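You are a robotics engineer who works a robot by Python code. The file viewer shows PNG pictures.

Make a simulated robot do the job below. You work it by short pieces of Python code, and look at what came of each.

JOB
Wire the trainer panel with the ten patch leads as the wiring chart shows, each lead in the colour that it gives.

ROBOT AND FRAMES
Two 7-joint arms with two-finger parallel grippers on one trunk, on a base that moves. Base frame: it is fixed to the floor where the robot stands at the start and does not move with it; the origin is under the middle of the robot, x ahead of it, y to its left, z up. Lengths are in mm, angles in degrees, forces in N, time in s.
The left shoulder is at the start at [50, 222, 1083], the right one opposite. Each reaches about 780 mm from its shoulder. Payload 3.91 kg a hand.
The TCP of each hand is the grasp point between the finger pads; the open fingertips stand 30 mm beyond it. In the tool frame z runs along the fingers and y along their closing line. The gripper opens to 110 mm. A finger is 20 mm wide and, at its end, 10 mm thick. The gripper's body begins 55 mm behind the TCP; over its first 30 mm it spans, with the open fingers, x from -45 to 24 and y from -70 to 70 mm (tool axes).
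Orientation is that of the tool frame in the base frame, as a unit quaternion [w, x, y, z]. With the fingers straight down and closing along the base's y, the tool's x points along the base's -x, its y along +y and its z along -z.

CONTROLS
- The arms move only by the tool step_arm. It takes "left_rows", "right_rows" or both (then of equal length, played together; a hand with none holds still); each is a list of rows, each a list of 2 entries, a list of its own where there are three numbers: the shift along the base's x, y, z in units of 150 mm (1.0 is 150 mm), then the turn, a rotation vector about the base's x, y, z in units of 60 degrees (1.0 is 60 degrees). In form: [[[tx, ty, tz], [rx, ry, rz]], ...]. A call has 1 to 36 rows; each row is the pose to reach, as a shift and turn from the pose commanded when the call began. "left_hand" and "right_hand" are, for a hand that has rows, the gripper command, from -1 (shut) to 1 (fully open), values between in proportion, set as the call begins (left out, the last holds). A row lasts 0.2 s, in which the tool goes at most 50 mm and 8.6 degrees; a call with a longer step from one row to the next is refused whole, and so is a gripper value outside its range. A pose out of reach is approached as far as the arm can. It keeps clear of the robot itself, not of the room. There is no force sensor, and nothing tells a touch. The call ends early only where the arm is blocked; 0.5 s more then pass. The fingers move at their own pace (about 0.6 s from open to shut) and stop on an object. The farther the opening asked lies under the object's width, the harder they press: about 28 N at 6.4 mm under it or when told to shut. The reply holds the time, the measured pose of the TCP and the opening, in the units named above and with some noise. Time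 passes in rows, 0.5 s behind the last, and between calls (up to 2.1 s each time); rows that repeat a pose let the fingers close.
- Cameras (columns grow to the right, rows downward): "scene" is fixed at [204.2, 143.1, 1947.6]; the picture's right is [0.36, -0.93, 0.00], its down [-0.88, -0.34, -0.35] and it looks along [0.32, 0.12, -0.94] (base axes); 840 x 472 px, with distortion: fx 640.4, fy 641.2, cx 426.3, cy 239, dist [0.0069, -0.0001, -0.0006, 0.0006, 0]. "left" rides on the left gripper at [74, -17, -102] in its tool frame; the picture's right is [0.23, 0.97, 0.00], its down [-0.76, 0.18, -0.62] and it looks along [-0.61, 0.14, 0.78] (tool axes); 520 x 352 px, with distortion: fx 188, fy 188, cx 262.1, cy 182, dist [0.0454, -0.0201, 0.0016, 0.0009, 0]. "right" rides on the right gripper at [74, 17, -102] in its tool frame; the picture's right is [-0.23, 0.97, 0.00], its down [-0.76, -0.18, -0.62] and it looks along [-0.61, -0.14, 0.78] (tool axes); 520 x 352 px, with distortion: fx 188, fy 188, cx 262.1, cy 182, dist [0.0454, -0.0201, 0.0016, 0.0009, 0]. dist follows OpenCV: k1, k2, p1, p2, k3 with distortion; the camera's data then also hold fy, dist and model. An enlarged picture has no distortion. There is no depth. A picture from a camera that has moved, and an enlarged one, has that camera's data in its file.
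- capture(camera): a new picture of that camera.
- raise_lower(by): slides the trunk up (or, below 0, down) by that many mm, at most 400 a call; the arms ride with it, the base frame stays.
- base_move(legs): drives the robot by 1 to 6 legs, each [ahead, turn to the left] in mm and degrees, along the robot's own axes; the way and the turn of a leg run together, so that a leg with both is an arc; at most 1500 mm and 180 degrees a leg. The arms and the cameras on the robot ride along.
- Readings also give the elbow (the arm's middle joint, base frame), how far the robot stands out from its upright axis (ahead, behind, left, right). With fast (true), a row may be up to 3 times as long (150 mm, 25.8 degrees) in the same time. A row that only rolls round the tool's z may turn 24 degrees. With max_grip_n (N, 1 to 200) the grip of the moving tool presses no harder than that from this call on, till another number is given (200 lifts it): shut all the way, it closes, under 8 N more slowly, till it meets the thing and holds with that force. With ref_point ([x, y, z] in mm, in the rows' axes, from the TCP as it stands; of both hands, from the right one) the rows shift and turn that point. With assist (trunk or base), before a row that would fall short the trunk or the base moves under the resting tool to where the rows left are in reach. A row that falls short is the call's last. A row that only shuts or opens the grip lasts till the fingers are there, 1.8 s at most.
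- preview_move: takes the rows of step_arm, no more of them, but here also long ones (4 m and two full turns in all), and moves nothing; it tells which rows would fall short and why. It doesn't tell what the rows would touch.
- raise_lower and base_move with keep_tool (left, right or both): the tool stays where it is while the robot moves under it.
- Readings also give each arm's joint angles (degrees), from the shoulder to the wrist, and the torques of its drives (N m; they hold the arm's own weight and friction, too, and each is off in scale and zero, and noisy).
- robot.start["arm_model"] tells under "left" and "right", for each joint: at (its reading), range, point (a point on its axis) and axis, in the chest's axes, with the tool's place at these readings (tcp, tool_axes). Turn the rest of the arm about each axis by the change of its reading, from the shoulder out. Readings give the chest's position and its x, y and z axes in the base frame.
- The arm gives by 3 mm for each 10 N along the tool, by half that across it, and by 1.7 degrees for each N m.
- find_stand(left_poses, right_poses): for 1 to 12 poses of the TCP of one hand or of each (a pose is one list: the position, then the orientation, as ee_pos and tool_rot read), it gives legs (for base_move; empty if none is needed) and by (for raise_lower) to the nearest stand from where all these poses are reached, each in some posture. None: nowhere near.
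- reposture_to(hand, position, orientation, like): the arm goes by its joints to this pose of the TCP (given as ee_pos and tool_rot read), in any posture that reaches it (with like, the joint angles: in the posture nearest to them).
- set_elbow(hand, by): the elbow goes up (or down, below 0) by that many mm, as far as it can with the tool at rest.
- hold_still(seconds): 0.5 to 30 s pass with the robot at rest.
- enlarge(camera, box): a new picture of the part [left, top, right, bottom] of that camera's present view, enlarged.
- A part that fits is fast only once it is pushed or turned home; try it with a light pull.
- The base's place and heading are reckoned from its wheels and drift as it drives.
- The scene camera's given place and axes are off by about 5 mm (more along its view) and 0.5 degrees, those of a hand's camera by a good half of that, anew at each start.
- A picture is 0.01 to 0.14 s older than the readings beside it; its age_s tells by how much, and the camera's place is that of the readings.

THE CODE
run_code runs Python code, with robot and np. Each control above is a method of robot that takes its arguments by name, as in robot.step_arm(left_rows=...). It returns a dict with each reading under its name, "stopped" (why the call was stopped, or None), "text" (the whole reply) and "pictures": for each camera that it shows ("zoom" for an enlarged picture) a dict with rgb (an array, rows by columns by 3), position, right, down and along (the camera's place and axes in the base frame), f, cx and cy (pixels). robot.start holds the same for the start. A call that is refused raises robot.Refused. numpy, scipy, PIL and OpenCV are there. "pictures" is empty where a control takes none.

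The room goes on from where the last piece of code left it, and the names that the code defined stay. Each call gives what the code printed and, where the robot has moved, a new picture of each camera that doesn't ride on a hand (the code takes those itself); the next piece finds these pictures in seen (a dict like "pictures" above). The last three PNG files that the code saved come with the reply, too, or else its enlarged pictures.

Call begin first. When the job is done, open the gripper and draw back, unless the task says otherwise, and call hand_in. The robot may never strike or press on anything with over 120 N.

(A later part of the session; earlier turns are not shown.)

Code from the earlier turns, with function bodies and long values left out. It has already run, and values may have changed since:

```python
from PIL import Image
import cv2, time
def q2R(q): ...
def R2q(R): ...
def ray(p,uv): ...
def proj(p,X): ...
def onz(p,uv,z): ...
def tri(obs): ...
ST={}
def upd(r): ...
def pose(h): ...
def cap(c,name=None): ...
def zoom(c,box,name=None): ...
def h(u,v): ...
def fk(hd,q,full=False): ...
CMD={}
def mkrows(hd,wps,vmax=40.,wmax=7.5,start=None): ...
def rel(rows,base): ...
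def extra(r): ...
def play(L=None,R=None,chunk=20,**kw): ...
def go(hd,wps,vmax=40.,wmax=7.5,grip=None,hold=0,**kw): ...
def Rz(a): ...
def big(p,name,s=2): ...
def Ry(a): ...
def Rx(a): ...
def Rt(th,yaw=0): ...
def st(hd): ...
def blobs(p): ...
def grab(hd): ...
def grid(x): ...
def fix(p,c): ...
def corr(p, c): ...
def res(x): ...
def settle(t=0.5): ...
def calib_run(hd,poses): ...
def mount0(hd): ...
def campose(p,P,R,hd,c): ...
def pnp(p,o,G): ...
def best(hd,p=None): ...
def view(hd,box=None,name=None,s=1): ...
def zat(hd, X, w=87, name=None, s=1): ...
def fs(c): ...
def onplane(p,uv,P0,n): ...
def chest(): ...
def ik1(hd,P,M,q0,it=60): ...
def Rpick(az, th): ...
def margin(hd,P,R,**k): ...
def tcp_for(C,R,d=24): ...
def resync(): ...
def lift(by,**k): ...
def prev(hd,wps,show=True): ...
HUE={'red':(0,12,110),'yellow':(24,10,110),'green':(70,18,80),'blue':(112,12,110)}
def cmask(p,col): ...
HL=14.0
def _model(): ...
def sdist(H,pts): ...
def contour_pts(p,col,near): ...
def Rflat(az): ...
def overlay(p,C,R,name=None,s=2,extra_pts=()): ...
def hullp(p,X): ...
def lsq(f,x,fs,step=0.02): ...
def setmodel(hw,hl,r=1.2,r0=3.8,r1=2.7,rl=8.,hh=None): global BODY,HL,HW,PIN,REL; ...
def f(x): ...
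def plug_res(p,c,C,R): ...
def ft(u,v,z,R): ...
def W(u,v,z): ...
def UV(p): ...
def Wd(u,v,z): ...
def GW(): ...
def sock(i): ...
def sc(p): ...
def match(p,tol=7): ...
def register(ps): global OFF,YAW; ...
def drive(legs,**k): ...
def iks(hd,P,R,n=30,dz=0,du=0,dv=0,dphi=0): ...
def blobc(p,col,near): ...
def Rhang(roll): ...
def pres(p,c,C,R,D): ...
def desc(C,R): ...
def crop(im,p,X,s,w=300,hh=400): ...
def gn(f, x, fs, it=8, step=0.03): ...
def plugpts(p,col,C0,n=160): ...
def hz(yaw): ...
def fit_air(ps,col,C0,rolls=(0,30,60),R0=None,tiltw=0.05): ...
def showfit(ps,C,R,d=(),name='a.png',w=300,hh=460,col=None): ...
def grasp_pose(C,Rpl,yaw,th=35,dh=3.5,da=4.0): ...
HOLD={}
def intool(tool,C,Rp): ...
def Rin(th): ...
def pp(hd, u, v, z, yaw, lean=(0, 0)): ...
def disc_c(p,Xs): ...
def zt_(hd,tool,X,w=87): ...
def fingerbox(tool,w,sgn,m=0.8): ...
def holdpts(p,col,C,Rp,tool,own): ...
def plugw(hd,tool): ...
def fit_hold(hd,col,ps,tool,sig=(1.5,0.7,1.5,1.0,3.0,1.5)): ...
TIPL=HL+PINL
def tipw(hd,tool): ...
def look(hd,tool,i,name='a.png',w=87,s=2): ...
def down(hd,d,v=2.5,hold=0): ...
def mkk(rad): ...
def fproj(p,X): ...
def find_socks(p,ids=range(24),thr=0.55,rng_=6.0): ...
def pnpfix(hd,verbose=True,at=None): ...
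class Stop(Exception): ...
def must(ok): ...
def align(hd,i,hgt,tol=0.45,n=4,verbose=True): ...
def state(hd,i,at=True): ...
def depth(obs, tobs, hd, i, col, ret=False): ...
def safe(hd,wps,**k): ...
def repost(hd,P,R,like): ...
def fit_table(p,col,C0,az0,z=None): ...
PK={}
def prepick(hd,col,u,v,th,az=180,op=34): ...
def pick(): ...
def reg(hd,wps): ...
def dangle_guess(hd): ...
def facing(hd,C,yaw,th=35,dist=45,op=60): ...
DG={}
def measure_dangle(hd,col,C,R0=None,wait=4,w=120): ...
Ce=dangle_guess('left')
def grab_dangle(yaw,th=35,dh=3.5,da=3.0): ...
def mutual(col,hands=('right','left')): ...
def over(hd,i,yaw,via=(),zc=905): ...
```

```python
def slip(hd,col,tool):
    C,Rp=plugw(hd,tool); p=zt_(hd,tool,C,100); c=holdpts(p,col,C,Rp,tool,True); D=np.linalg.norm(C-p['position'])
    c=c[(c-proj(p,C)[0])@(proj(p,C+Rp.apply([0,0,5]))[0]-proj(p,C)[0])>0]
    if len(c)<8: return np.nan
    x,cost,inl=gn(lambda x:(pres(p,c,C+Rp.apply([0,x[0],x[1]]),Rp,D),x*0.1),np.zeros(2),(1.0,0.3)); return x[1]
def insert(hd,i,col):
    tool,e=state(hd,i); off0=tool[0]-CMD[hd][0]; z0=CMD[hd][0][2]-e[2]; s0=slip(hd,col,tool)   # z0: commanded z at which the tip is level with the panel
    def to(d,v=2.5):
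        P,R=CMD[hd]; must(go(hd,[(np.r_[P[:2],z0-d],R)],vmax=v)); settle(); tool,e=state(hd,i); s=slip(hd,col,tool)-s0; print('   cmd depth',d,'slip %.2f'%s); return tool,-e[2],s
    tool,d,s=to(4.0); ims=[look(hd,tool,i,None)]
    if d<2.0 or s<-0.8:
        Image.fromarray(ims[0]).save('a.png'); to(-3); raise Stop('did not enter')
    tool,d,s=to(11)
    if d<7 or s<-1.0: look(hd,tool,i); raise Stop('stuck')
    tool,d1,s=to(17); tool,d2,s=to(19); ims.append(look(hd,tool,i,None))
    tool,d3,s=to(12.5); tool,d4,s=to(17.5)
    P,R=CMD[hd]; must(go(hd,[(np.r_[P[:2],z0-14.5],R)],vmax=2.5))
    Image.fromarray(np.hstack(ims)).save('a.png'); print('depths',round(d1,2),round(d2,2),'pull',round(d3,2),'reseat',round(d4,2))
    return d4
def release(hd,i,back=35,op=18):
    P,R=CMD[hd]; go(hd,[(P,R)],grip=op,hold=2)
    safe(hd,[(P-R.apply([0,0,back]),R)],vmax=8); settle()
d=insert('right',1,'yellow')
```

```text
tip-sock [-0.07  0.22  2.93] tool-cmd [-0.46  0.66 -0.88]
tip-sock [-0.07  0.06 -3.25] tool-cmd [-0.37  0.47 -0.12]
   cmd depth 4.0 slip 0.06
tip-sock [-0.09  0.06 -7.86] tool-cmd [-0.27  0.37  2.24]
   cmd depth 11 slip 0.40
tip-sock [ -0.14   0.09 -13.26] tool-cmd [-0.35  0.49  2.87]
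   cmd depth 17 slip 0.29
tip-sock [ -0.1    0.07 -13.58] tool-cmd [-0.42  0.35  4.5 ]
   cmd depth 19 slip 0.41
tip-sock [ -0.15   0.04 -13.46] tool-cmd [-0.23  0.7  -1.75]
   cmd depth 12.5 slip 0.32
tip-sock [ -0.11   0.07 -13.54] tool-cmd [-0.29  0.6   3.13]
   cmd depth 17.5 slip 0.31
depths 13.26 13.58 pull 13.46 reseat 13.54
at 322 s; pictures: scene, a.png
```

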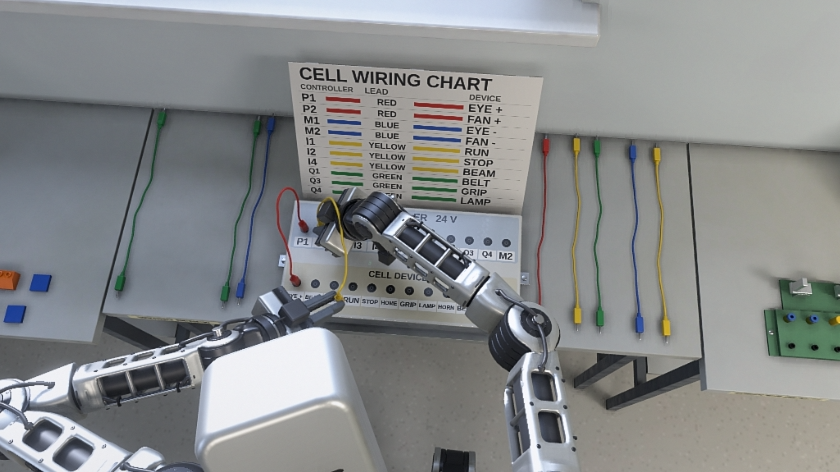

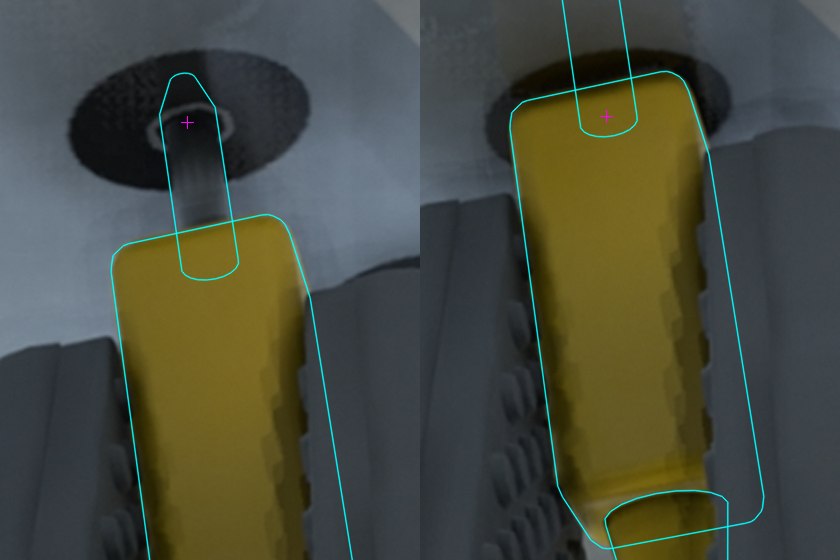

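```python
release('right',1,back=25)
safe('right',[ft(630,230,900,Rt(35,70)),ft(600,130,915,Rt(35,80))],vmax=15,grip=22)
go('right',[CMD['right']],grip=70)
tool=over('left',15,-15,zc=900)
```

```text
left UV [523.65 248.99 898.2 ] z [ 0.8  -0.22 -0.57] x [-0.54  0.16 -0.82] w 10.8 q [39.1, 47.4, -71.5, 137.7, 0.6, -77.6, 69.2] el [322. 573. 969.]
pnp left [[12, 13, 14, 15, 16], [0, 1, 2, 3, 4, 5, 6, 13, 14, 15, 16, 17], [3, 4, 5, 15]] [-0.28  0.6   0.07  0.2  -0.    0.05] rms 0.18
  err [-0.96 -1.52 -3.1 ] tilt [-0.39  0.03]
  err [-0.44  0.01 -0.59] tilt [-0.37  0.03]
at 333 s; pictures: scene, a.png
```

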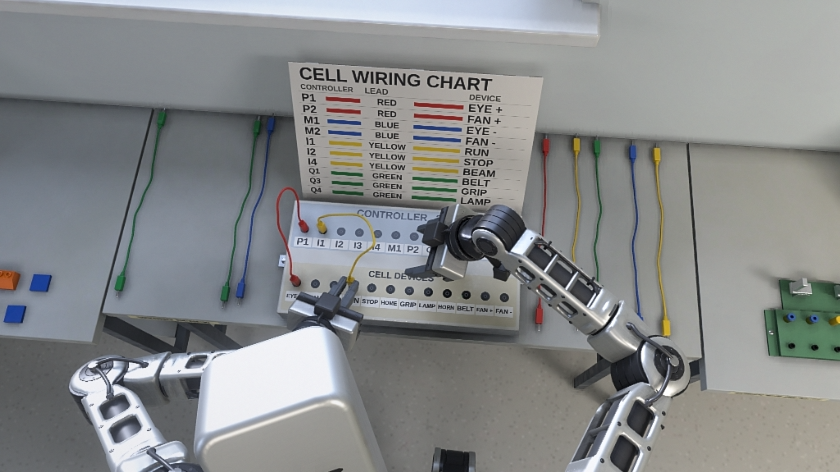

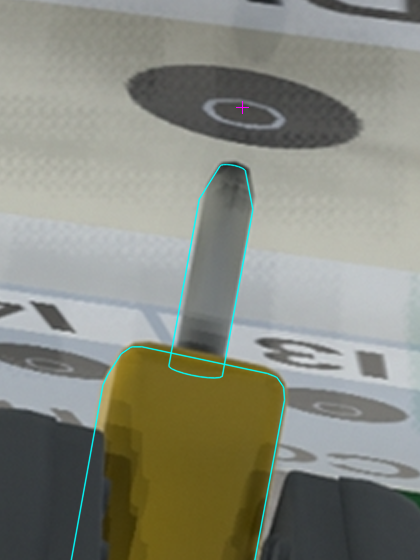

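```python
def insert2(hd,i,col,obs):
    # like insert, but the other hand's camera reads the depth
    tobs=pnpfix(obs,at=GW()[i]); tool,e=state(hd,i); z0=CMD[hd][0][2]-e[2]; s0=slip(hd,col,tool); depth(obs,tobs,hd,i,col)
    def shot():
        C,Rp=plugw(hd,best(hd)); p=zt_(obs,tobs,C,87); return crop(overlay(p,None,None,extra_pts=[GW()[i]]),p,GW()[i]+[0,0,14],2,340,460)
    def to(d,v=2.5):
        P,R=CMD[hd]; must(go(hd,[(np.r_[P[:2],z0-d],R)],vmax=v)); settle(); s=slip(hd,col,best(hd))-s0; print('cmd',d,'slip %.2f'%s,'lag %.1f'%(pose(hd)[0]-CMD[hd][0])[2],end=' '); return depth(obs,tobs,hd,i,col),s
    d,s=to(4.5); ims=[shot()]
    if d<2.0 or s<-0.8:
        Image.fromarray(ims[0]).save('a.png'); to(-3); raise Stop('did not enter')
    d,s=to(11)
    if d<7 or s<-1.0: Image.fromarray(shot()).save('a.png'); raise Stop('stuck')
    d1,s=to(17); d2,s=to(19); ims.append(shot()); d3,s=to(12.5); d4,s=to(17.5)
    P,R=CMD[hd]; must(go(hd,[(np.r_[P[:2],z0-14.5],R)],vmax=2.5))
    Image.fromarray(np.hstack(ims)).save('a.png'); return d4
insert2('left',15,'yellow','right')
view('right',name='b.png',s=2);
```

```text
pnp right [[3, 4, 5, 6, 7, 8, 15, 16, 17, 18, 19], [1, 2, 3, 4, 5, 15, 16, 17, 18], [15, 16]] [-0.31  1.72 -0.26 -0.08 -0.15  0.02] rms 0.2
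tip-sock [ 0.45 -0.01  4.08] tool-cmd [1.31 1.22 1.17]
depth -3.71 n 41 inl 0.63
cmd 4.5 slip 0.01 lag 1.2 depth 4.61 n 29 inl 1.00
cmd 11 slip 0.05 lag 4.0 depth 8.99 n 31 inl 1.00
cmd 17 slip 2.41 lag 5.3 depth 14.34 n 52 inl 0.79
cmd 19 slip 2.41 lag 7.1 depth 14.51 n 64 inl 0.69
cmd 12.5 slip 1.74 lag 1.2 depth 14.42 n 55 inl 0.78
cmd 17.5 slip 0.97 lag 5.9 depth 14.43 n 66 inl 0.64
at 341 s; pictures: scene, a.png, b.png
```

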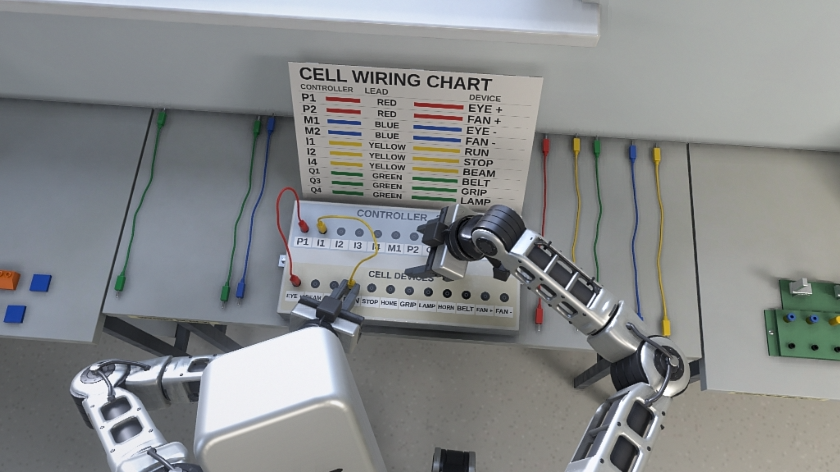

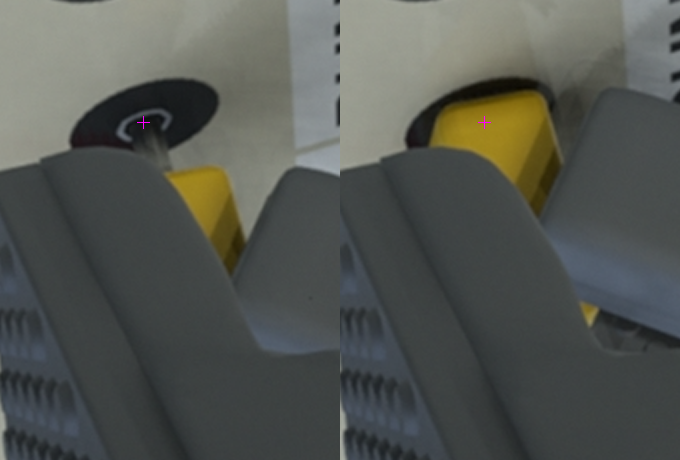

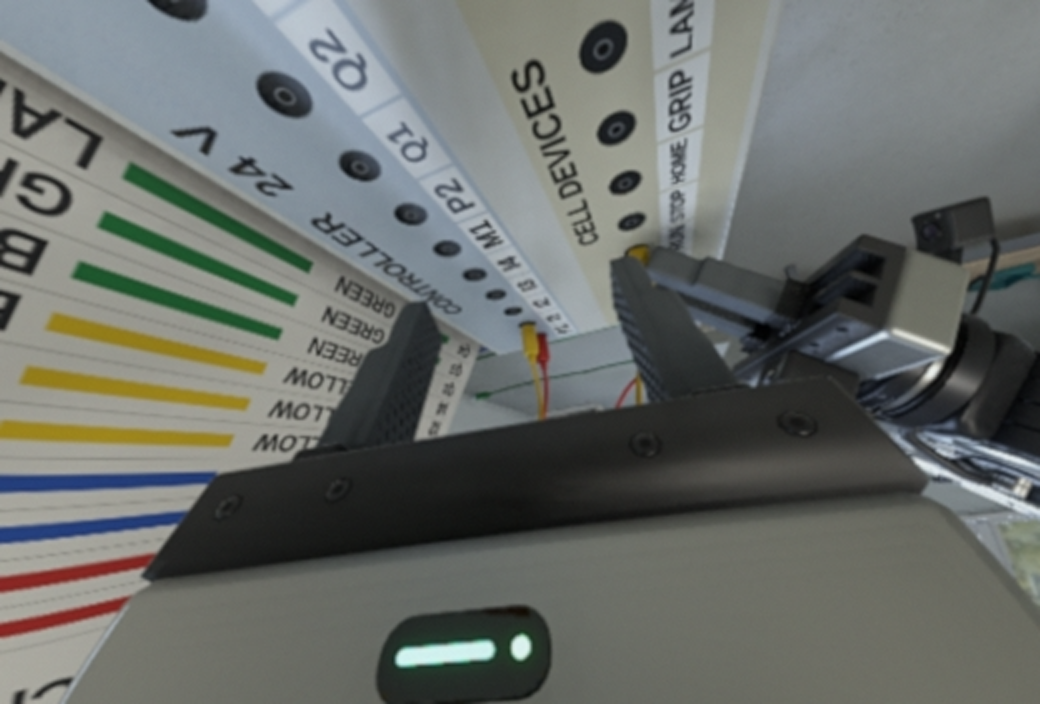

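```python
release('left',15,back=25)
safe('left',[ft(500,255,900,Rt(45,-20)),ft(480,255,1000,Rt(45,-10))],vmax=15); go('left',[CMD['left']],grip=110,hold=2); settle(); st('left')
pl=view('left',name='a.png',s=2)
safe('right',[ft(600,110,1000,Rt(45,88))],grip=110); settle()
pr=view('right',name='b.png',s=2)
```

```text
left hand would fall short: row 1, 2, 3, 4, 5, 6 (row 1: joint 4 at its end (1 is at the shoulder); short by 4.0 mm and 1.0 degrees; the last pose is in reach with the trunk moved by -150.0 mm; with assist the robot looks for a place from which the rows are in reach)
Traceback (most recent call last):
  File "code62", line 3, in <module>
    safe('left',[ft(500,255,900,Rt(45,-20)),ft(480,255,1000,Rt(45,-10))],vmax=15); go('left',[CMD['left']],grip=110,hold=2); settle(); st('left')
    ~~~~^^^^^^^^^^^^^^^^^^^^^^^^^^^^^^^^^^^^^^^^^^^^^^^^^^^^^^^^^^^^^^^^^^^^^^^^^
  File "code52", line 4, in safe
    if 'every row is in reach' not in r['text']: print(r['text']); raise Stop('preview')
                                                                   ^^^^^^^^^^^^^^^^^^^^^
Stop: preview
at 344 s; pictures: scene
```

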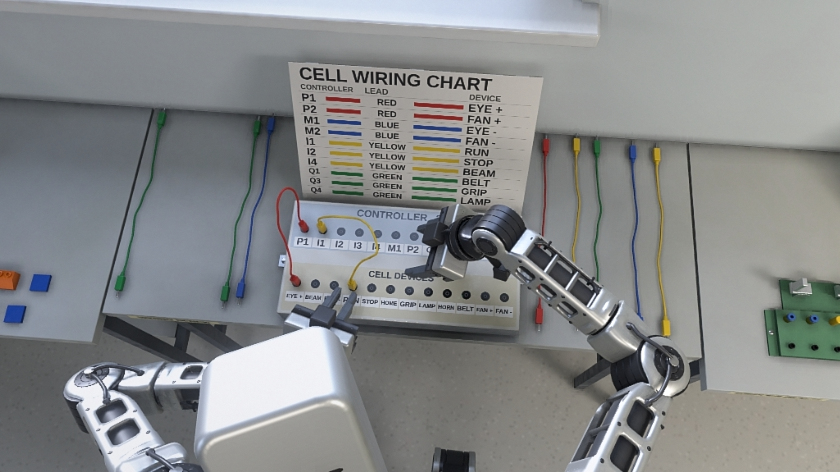

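```python
st('left')
safe('left',[ft(520,252,878,Rt(42,-22)),ft(500,255,890,Rt(30,-25)),ft(500,255,1000,Rt(30,-20))],vmax=15); go('left',[CMD['left']],grip=110,hold=2); settle(); st('left')
pl=view('left',name='a.png',s=2)
safe('right',[ft(600,110,1000,Rt(45,88))],grip=110); settle()
pr=view('right',name='b.png',s=2)
pS=sc(zoom('scene',[260,170,420,310],'c.png'))
```

```text
left UV [501.57 253.61 888.3 ] z [ 0.8  -0.22 -0.57] x [-0.55  0.15 -0.82] w 18.2 q [36.4, 48.8, -73.4, 140.6, -3.5, -78.6, 70.9] el [310. 575. 969.]
left UV [ 488.57  259.77 1026.8 ] z [ 0.47 -0.17 -0.87] x [-0.81  0.3  -0.5 ] w 110.1 q [73.6, 43.9, -57.7, 138.8, 68.4, -102.1, 65.8] el [ 398.  558. 1080.]
at 351 s; pictures: scene, a.png, b.png, c.png
```

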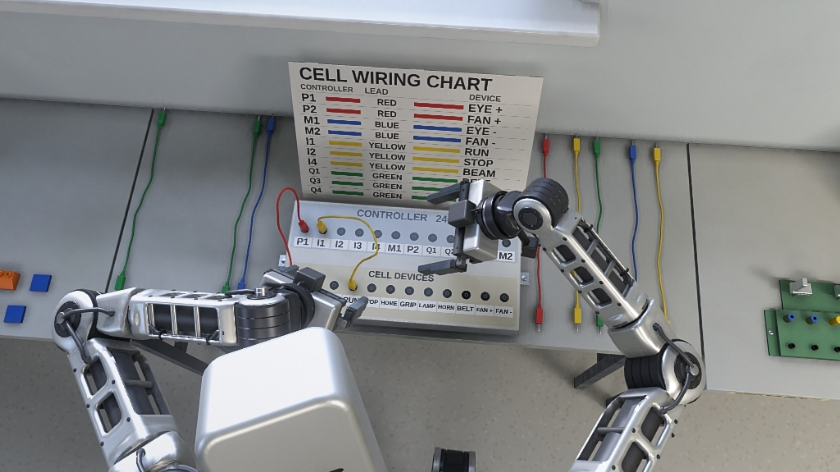

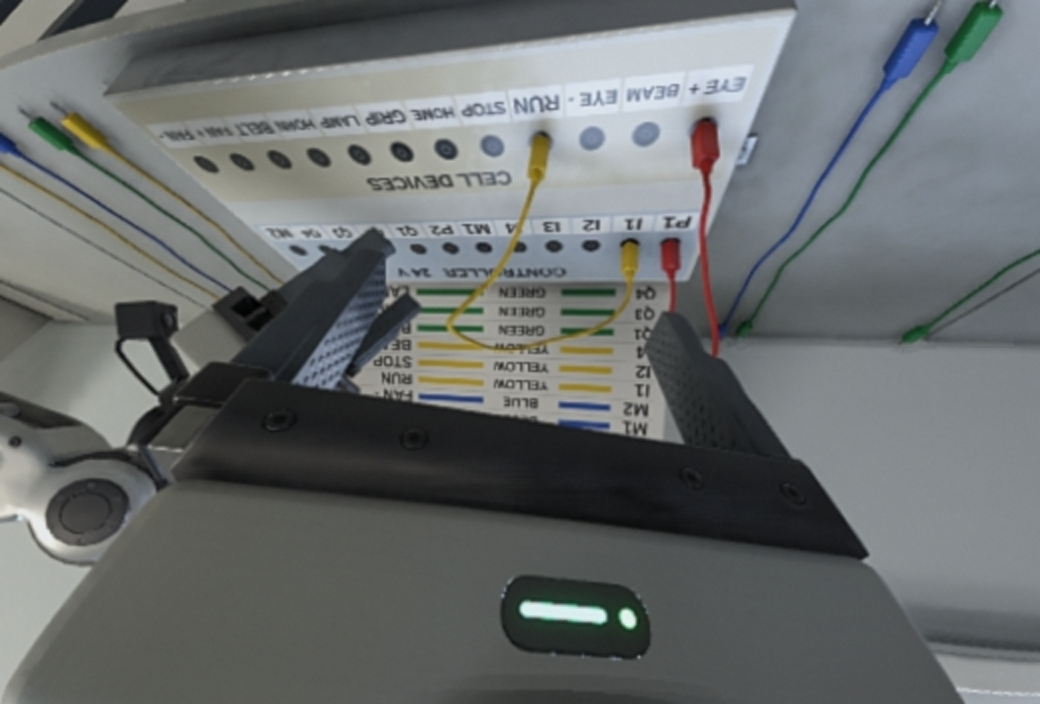

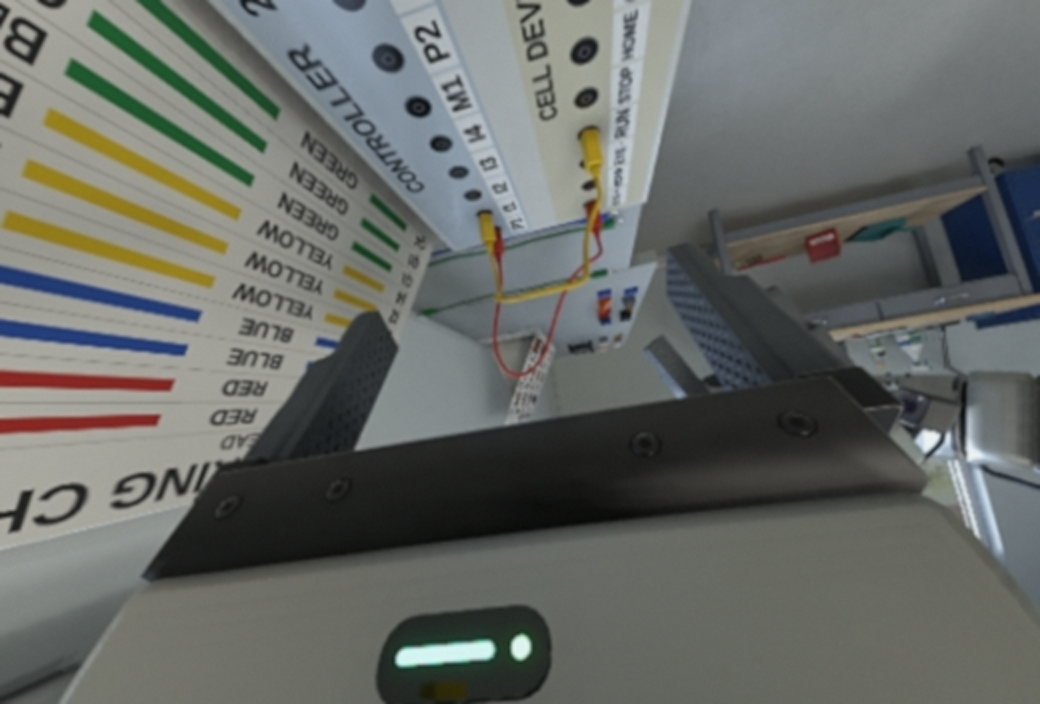

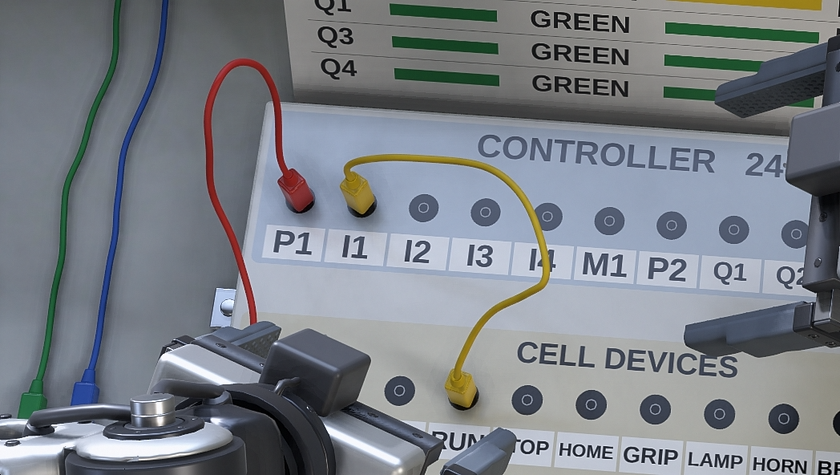

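```python
def curve3d(p,pts,q,col,zs=np.arange(850,1060,1.)):
    m=cmask(q,col); dt=cv2.distanceTransform(1-m,cv2.DIST_L2,5); out=[]
    for uv in pts:
        X=np.array([onz(p,uv,z) for z in zs]); w=proj(q,X); ok=(w[:,0]>0)&(w[:,1]>0)&(w[:,0]<m.shape[1]-1)&(w[:,1]<m.shape[0]-1)
        d=np.where(ok,dt[np.clip(w[:,1],0,m.shape[0]-1).round().astype(int),np.clip(w[:,0],0,m.shape[1]-1).round().astype(int)],99)
        out.append([UV(X[k]).round().tolist() for k in range(1,len(zs)-1) if d[k]<1.1 and d[k]<d[k-1] and d[k]<=d[k+1]])
    return out
for o in curve3d(pS,[(365,159),(420,157),(480,167),(520,195),(543,250),(540,288),(495,310),(465,350)],pr,'yellow'): print(o)
for o in curve3d(pS,[(240,63),(210,110),(215,190)],pr,'red'): print(o)
```

```text
[[648.0, 296.0, 919.0], [647.0, 296.0, 923.0], [644.0, 294.0, 929.0], [642.0, 293.0, 936.0]]
[[643.0, 264.0, 942.0]]
[[636.0, 232.0, 953.0]]
[[637.0, 215.0, 915.0], [635.0, 214.0, 921.0], [633.0, 214.0, 924.0], [630.0, 213.0, 933.0], [618.0, 209.0, 965.0]]
[[589.0, 194.0, 968.0], [589.0, 194.0, 970.0]]
[[572.0, 194.0, 962.0], [571.0, 193.0, 965.0]]
[]
[[556.0, 235.0, 900.0], [556.0, 235.0, 903.0]]
[[677.0, 357.0, 964.0], [675.0, 356.0, 968.0], [668.0, 351.0, 984.0], [666.0, 350.0, 989.0], [664.0, 349.0, 992.0], [663.0, 348.0, 996.0], [660.0, 346.0, 1002.0]]
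[[672.0, 383.0, 911.0], [671.0, 382.0, 913.0], [669.0, 381.0, 918.0]]
[]
at 351 s; pictures: none, as the robot has not moved
```

```python
safe('left',[ft(470,330,1050,Rt(30,-30))])
safe('right',[ft(610,140,990,Rt(15,88)),ft(610,160,945,Rt(15,88))],grip=40)
safe('right',[ft(600,220,945,Rt(15,88)),ft(595,300,960,Rt(15,88))],vmax=10); settle(1)
zoom('scene',[260,170,420,310],'a.png')
safe('right',[ft(605,160,960,Rt(15,88)),ft(600,110,1000,Rt(45,88))],vmax=15); settle(2)
pS=sc(zoom('scene',[260,170,420,310],'b.png'))
```

```text
at 364 s; pictures: scene, a.png, b.png
```

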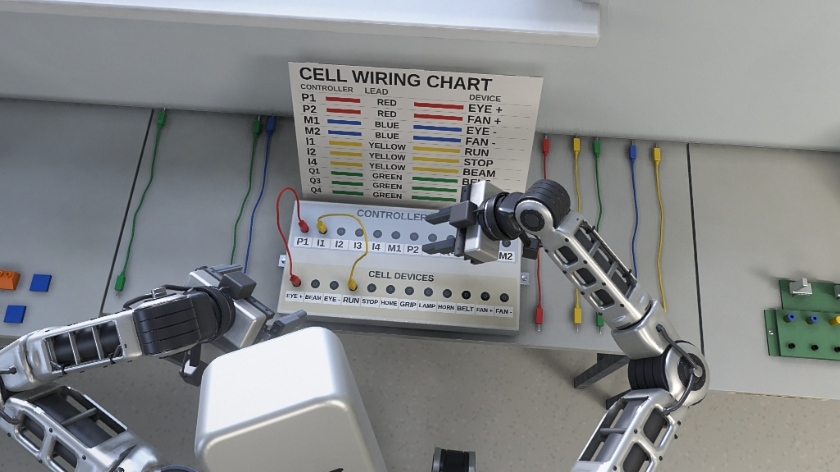

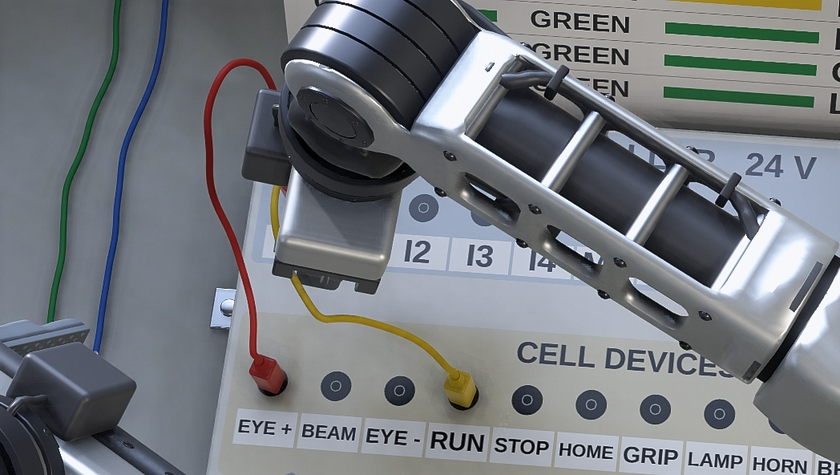

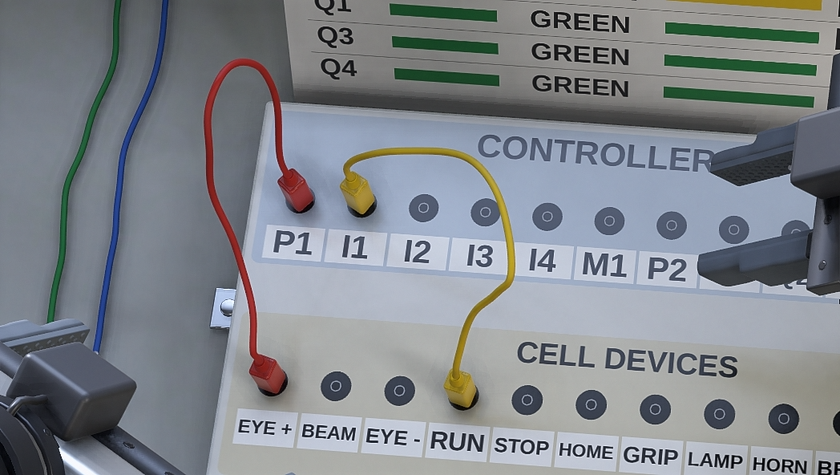

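```python
safe('left',[ft(450,450,1050,Rt(30,-30))])
safe('right',[ft(610,150,990,Rt(15,88)),ft(610,175,945,Rt(15,88))],grip=40)
safe('right',[ft(605,240,945,Rt(20,88)),ft(600,345,945,Rt(30,88))],vmax=12); settle(2)
safe('right',[ft(605,200,960,Rt(25,88)),ft(600,110,1000,Rt(45,88))],vmax=15); settle(2)
pS=sc(zoom('scene',[260,170,420,310],'b.png'))
```

```text
at 378 s; pictures: scene, b.png
```

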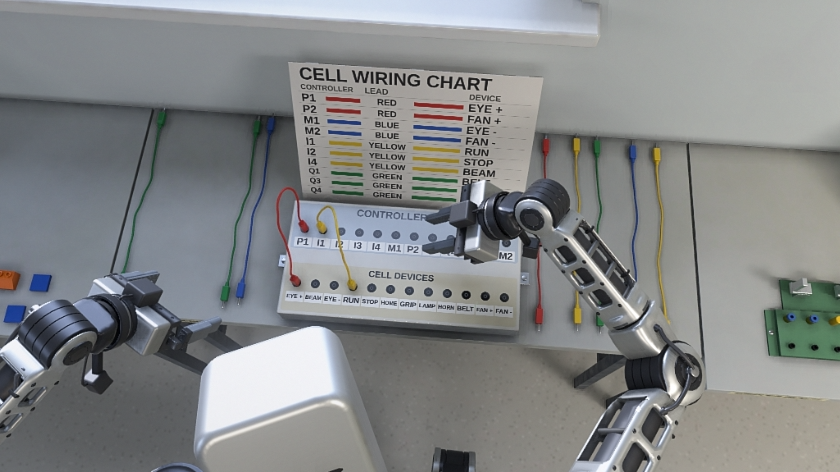

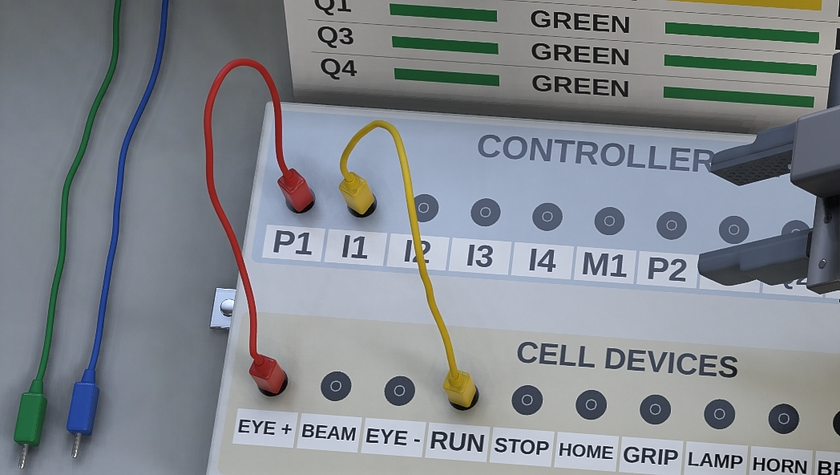

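```python
safe('right',[ft(560,-50,1000,Rt(25,40)),ft(500,-169,980,Rt(10,0))])
drive([[65,0]])
prepick('right','yellow',539,-168,50,op=30)
```

```text
base [ 182.65  147.43 1138.  ] -1.8502347786047224
[ 539.69 -168.05  806.94] 180.78551218963509 0.8863636363636364
right UV [ 557.4  -167.64  856.7 ] z [-0.64  0.   -0.77] x [-0.77  0.    0.64] w 29.6 q [79.4, 47.0, -99.9, 77.2, 106.2, -106.3, 29.5] el [ 435. -288. 1096.]
at 387 s; pictures: scene, a.png
```

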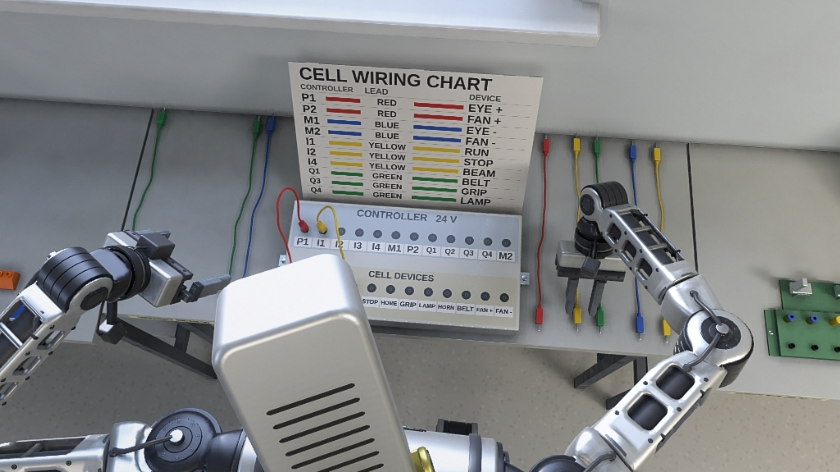

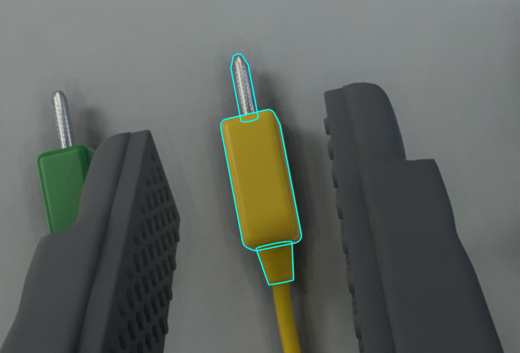

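```python
def hoist(hd,th):
    v=UV(PK['C'])[1]
    safe(hd,[ft(575,v,900,Rt(-15)),ft(620,v,980,Rt(20))],vmax=20,wmax=6)
    safe(hd,[ft(640,v,1070,Rt(40)),ft(640,v,1220,Rt(th))],vmax=14,wmax=5)
pick(); hoist('right',50)
drive([[-65,0]])
safe('right',[ft(570,-60,1220,Rt(50,25)),ft(565,50,1210,Rt(50,40))],vmax=14,wmax=3); st('right')
safe('left',[ft(470,260,1060,Rt(30,-40))],grip=60)
reg('left',[ft(520,150,980,Rt(25,-40))])
Ce=dangle_guess('right'); facing('left',Ce,-55); st('left')
measure_dangle('left','yellow',Ce)
```

```text
before closing [-0.89 -0.54 30.91] 0.16974164558519078 0.8636363636363636
width 10.7
base [ 118.6   148.07 1136.1 ] -1.4502347786047238
right UV [ 547.78   34.62 1229.9 ] z [ 0.59  0.49 -0.64] x [-0.49 -0.41 -0.77] w 10.7 q [110.4, 49.6, -68.0, 114.5, 94.5, -73.5, 30.7] el [ 346. -294. 1213.]
register [18] [-1.79 -0.79  0.08] 0.12 OFF [-0.85 -0.48  0.  ] YAW 16.23
left UV [562.57 126.25 963.3 ] z [ 0.33 -0.47 -0.82] x [-0.47  0.67 -0.57] w 60.0 q [67.5, 28.0, -69.0, 112.7, 59.8, -74.7, 25.5] el [ 437.  487. 1044.]
swing mm 0.032393114753305766
C [598.46  71.6  941.08] axis [-0.   -0.08 -1.  ] roll 46.2 (0.46, 0.81) [-0.97  0.63 -1.59]
at 418 s; pictures: scene, a.png
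```

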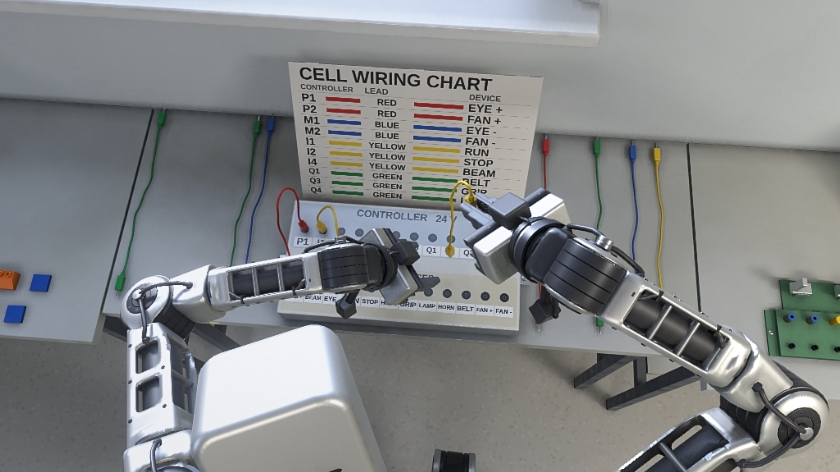

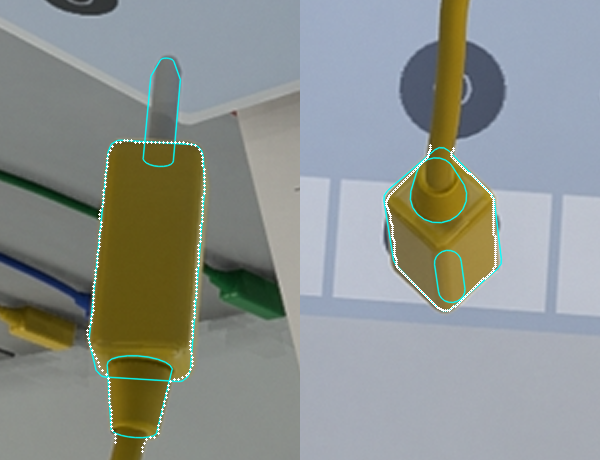

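```python
HUE['yellow']=(24,11,78)
grab_dangle(-44)
safe('right',[pp('right',575,25,1100,42)],vmax=20)
safe('left',[pp('left',590,125,905,-35)],vmax=15)
safe('right',[pp('right',610,30,905,55)],vmax=20); st('left'); st('right')
mutual('yellow')
```

```text
C [598.1   72.54 941.18] axis [ 0.01 -0.07 -1.  ] roll 49.1 (0.36, 0.85) [-0.44 -0.22 -1.2 ]
width 10.9
left UV [578.6  131.58 925.8 ] z [ 0.47 -0.33 -0.82] x [-0.67  0.47 -0.58] w 10.9 q [63.7, 25.1, -72.9, 111.5, 43.9, -78.5, 46.6] el [ 432.  471. 1023.]
right UV [598.22  11.51 923.6 ] z [ 0.43  0.63 -0.64] x [-0.37 -0.52 -0.77] w 10.7 q [71.7, 57.8, -85.9, 111.0, 81.5, -33.0, -5.9] el [ 324. -319. 1083.]
pnp left [[2, 3, 4, 5, 6, 7, 9, 10, 17, 18, 19, 20, 21, 22, 23], [5, 6, 7, 9, 10, 11, 19, 20], [6, 7, 9]] [-1.45 -1.33 -0.71  0.02 -0.12 -0.06] rms 0.23
pnp right [[8, 9, 10, 11, 18, 19, 20, 21], [2, 3, 4, 5, 6, 7, 8, 9, 10, 20], [6, 7, 8, 9]] [-0.54  0.72 -0.14 -0.08  0.24  0.06] rms 0.19
hold right n [98, 199] dx [-0.47  0.29  0.74  0.23  1.35 -0.05] inl 0.96
    [-1.36  0.79 31.65]
hold left n [63, 103] dx [ 0.42 -0.16 -1.82 -0.13  1.68 -0.22] inl 0.88
    [ 1.57  0.44 24.52]
at 429 s; pictures: scene, a.png
```

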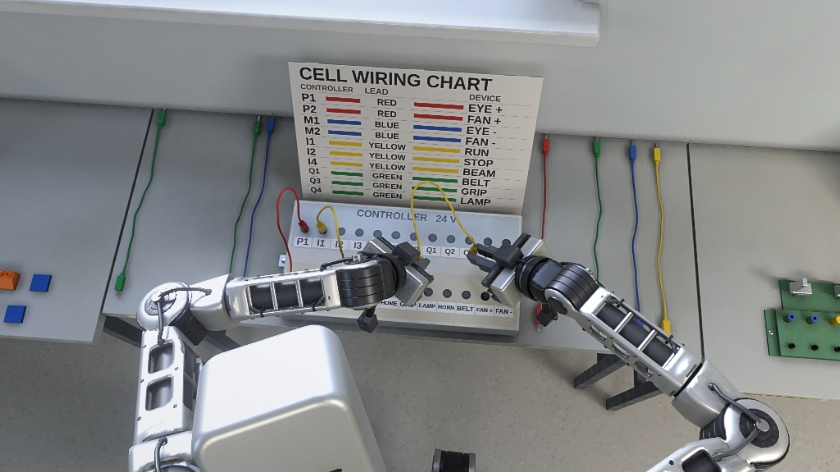

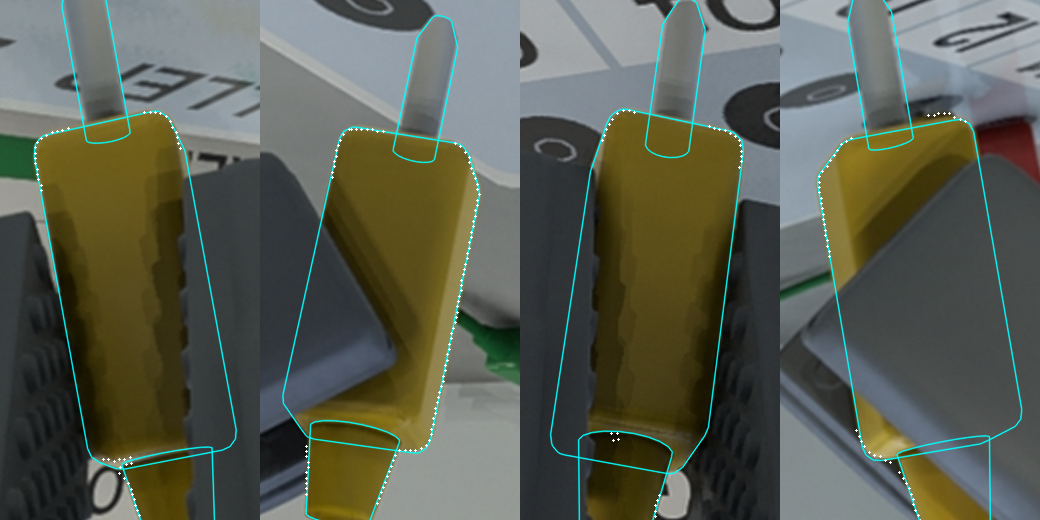

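```python
safe('left',[pp('left',500,130,915,-35),pp('left',495,215,915,-35)],vmax=15)
tool=over('right',2,80,via=[pp('right',650,150,895,80)],zc=890)
```

```text
right UV [648.35 252.71 896.4 ] z [ 0.13  0.77 -0.63] x [-0.11 -0.62 -0.78] w 10.7 q [71.5, 10.6, -84.5, 67.6, 102.7, -40.5, -40.0] el [ 443. -118. 1044.]
pnp right [[1, 2, 3, 4, 13, 15], [1, 2, 3, 4], [1, 2, 3]] [-1.2   0.3   0.42 -0.09 -0.01 -0.05] rms 0.8
  err [ 1.16 -1.54 -2.17] tilt [0.12 0.  ]
  err [-0.18 -0.65 -0.13] tilt [ 0.31 -0.07]
  err [-0.3   0.44 -0.04] tilt [ 0.31 -0.11]
  err [-0.22  0.37 -0.09] tilt [ 0.31 -0.11]
at 440 s; pictures: scene, a.png
```

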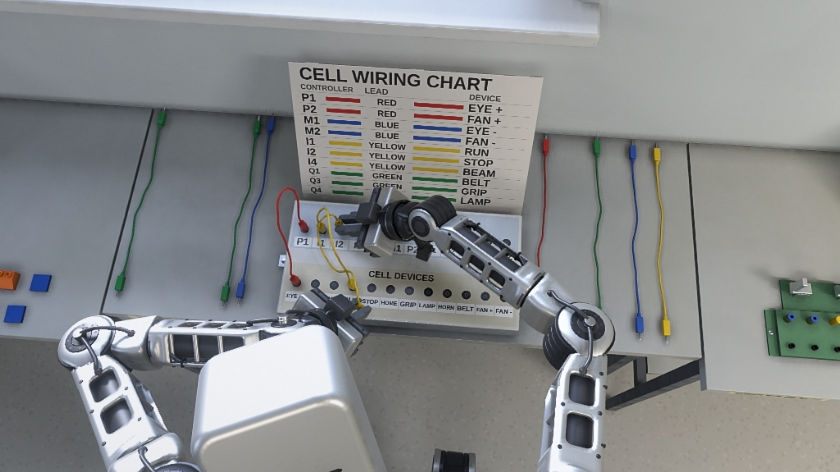

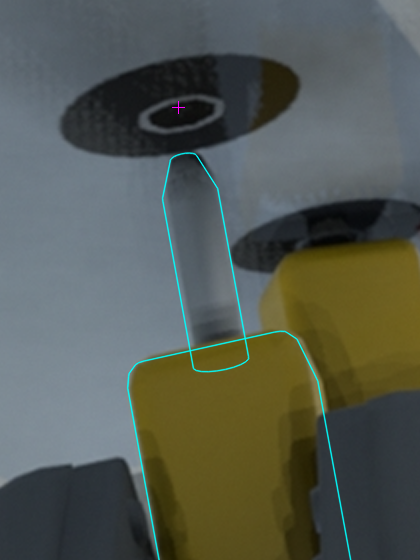

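```python
def seatview(hd,tool,i,roll,w=87,cw=320,ch=420):
    Cs=GW()[i]+[0,0,HL+0.4]; p=zt_(hd,tool,Cs,w); return crop(overlay(p,Cs,Rhang(roll),extra_pts=[GW()[i]]),p,Cs,2,cw,ch)
tl=pnpfix('left',at=GW()[15])
Image.fromarray(np.hstack([seatview('right',tool,1,70),seatview('right',tool,15,-15),seatview('left',tl,15,-15),seatview('left',tl,1,70)])).save('a.png')
```

```text
pnp left [[12, 13, 14, 15, 16, 17, 18, 19], [1, 2, 3, 4, 9, 13, 14, 15, 16, 17, 18], [14, 15, 16]] [-1.83 -1.12 -0.48  0.08  0.07  0.07] rms 0.24
at 440 s; pictures: a.png
```

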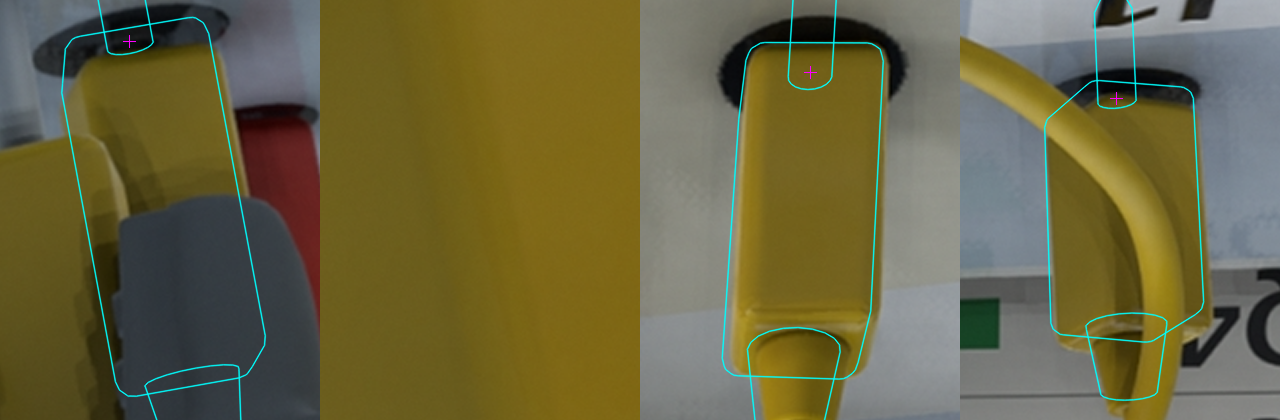

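```python
import os,glob
fs=sorted(glob.glob('*.png'),key=os.path.getmtime); print(len(fs)); 
c=[f for f in fs if Image.open(f).size==(840,475) or Image.open(f).size[0]==840]
print([(f,Image.open(f).size) for f in c[-30:]])
```

```text
6
[('z.png', (840, 475)), ('c.png', (840, 475)), ('b.png', (840, 475))]
at 440 s; pictures: none, as the robot has not moved
```

```python
ims=[]
for p in(pl,pr):
    o=find_socks(p); Gw=GW()
    x,_,_=gn(lambda x:((proj(corr(p,x),Gw[[i for i,b,s_ in o]])-np.array([b for i,b,s_ in o])).ravel(),x*0.03),np.zeros(6),(1,0.25)); q=corr(p,x)
    for i,roll in((1,70),(0,50)):
        Cs=Gw[i]+[0,0,HL+0.4]; ims.append(crop(overlay(q,Cs,Rhang(roll),s=10),q,Cs,10,220,360))
Image.fromarray(np.hstack(ims)).save('a.png')
```

```text
at 440 s; pictures: a.png
```

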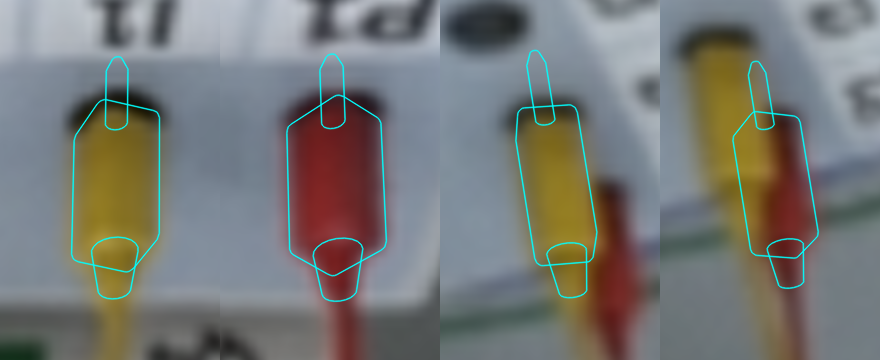

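```python
d=insert('right',2,'yellow')
```

```text
tip-sock [ 0.22 -0.37  3.59] tool-cmd [-0.35  1.6   0.05]
tip-sock [ 0.1  0.1 -3.5] tool-cmd [-0.78  1.93  0.45]
   cmd depth 4.0 slip -0.01
tip-sock [ 0.11  0.4  -8.41] tool-cmd [-0.57  2.12  2.5 ]
   cmd depth 11 slip -0.12
tip-sock [ -0.03   0.13 -13.51] tool-cmd [-0.78  1.72  3.32]
   cmd depth 17 slip 0.75
tip-sock [ -0.06   0.   -13.63] tool-cmd [-1.04  1.57  5.17]
   cmd depth 19 slip 0.89
tip-sock [ -0.09   0.19 -13.66] tool-cmd [-0.85  2.16 -1.13]
   cmd depth 12.5 slip 0.77
tip-sock [ -0.06   0.09 -13.68] tool-cmd [-0.79  1.84  3.74]
   cmd depth 17.5 slip 1.00
depths 13.51 13.63 pull 13.66 reseat 13.68
at 448 s; pictures: scene, a.png
```

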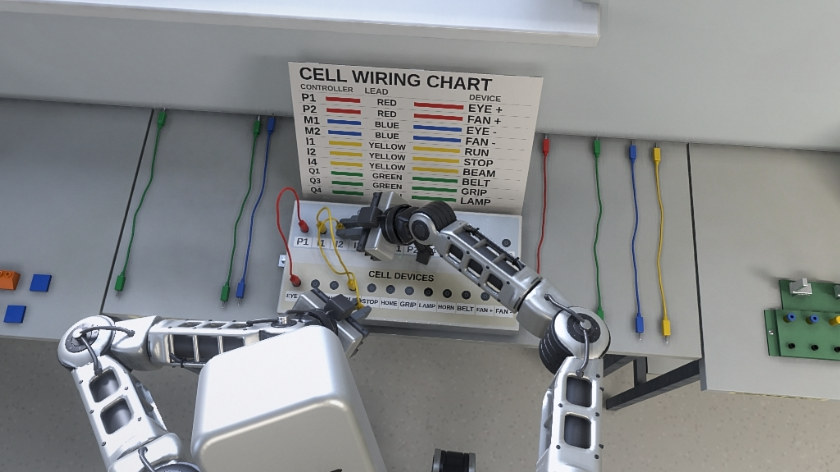

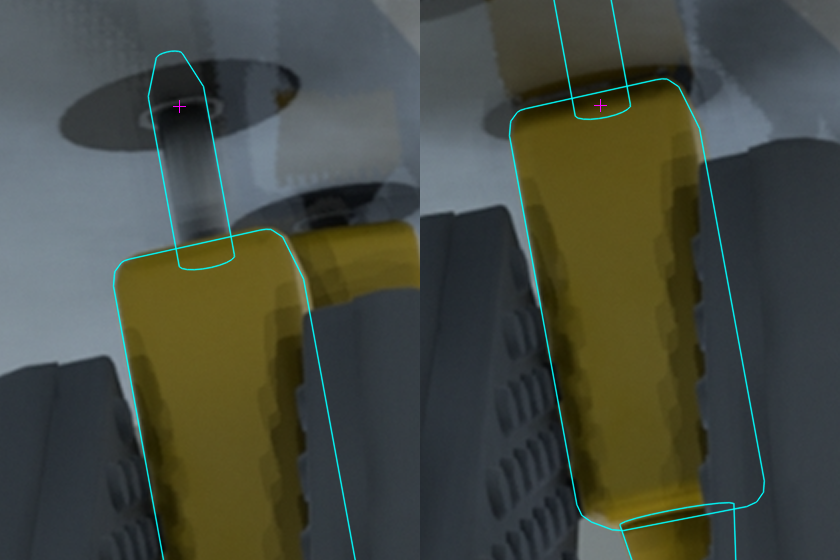

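```python
release('right',2,back=25)
safe('right',[ft(640,200,885,Rt(50,80)),ft(620,110,900,Rt(45,80))],vmax=15)
go('right',[CMD['right']],grip=110)
tool=over('left',16,-8,zc=900)
tr=pnpfix('right',at=GW()[2])
Image.fromarray(np.hstack([look('left',tool,16,None)[:420],seatview('right',tr,2,80),seatview('right',tr,1,70)])).save('a.png')
```

```text
left UV [535.01 208.64 899.7 ] z [ 0.59 -0.08 -0.8 ] x [-0.79  0.12 -0.6 ] w 10.9 q [54.8, 32.3, -74.6, 126.3, 26.9, -94.8, 74.5] el [402. 507. 996.]
pnp left [[12, 13, 14, 15, 16, 17, 18, 19, 20, 21], [1, 2, 6, 7, 14, 16, 17, 18], [16, 17]] [-1.43 -1.25 -0.54  0.07  0.02  0.16] rms 0.24
  err [ 1.75  0.73 -1.42] tilt [-0.13 -0.02]
  err [-0.14 -0.63 -0.41] tilt [-0.12 -0.04]
  err [-0.19  0.48 -0.39] tilt [-0.11 -0.03]
  err [0.81 0.57 0.7 ] tilt [-0.13 -0.03]
pnp right [[5, 6, 7, 8, 9, 16, 17, 18, 19], [2, 3, 4, 5, 6, 7, 16, 17], [2, 3, 4, 5]] [-1.82  0.29 -0.25 -0.18  0.06  0.09] rms 0.16
at 459 s; pictures: scene, a.png
```

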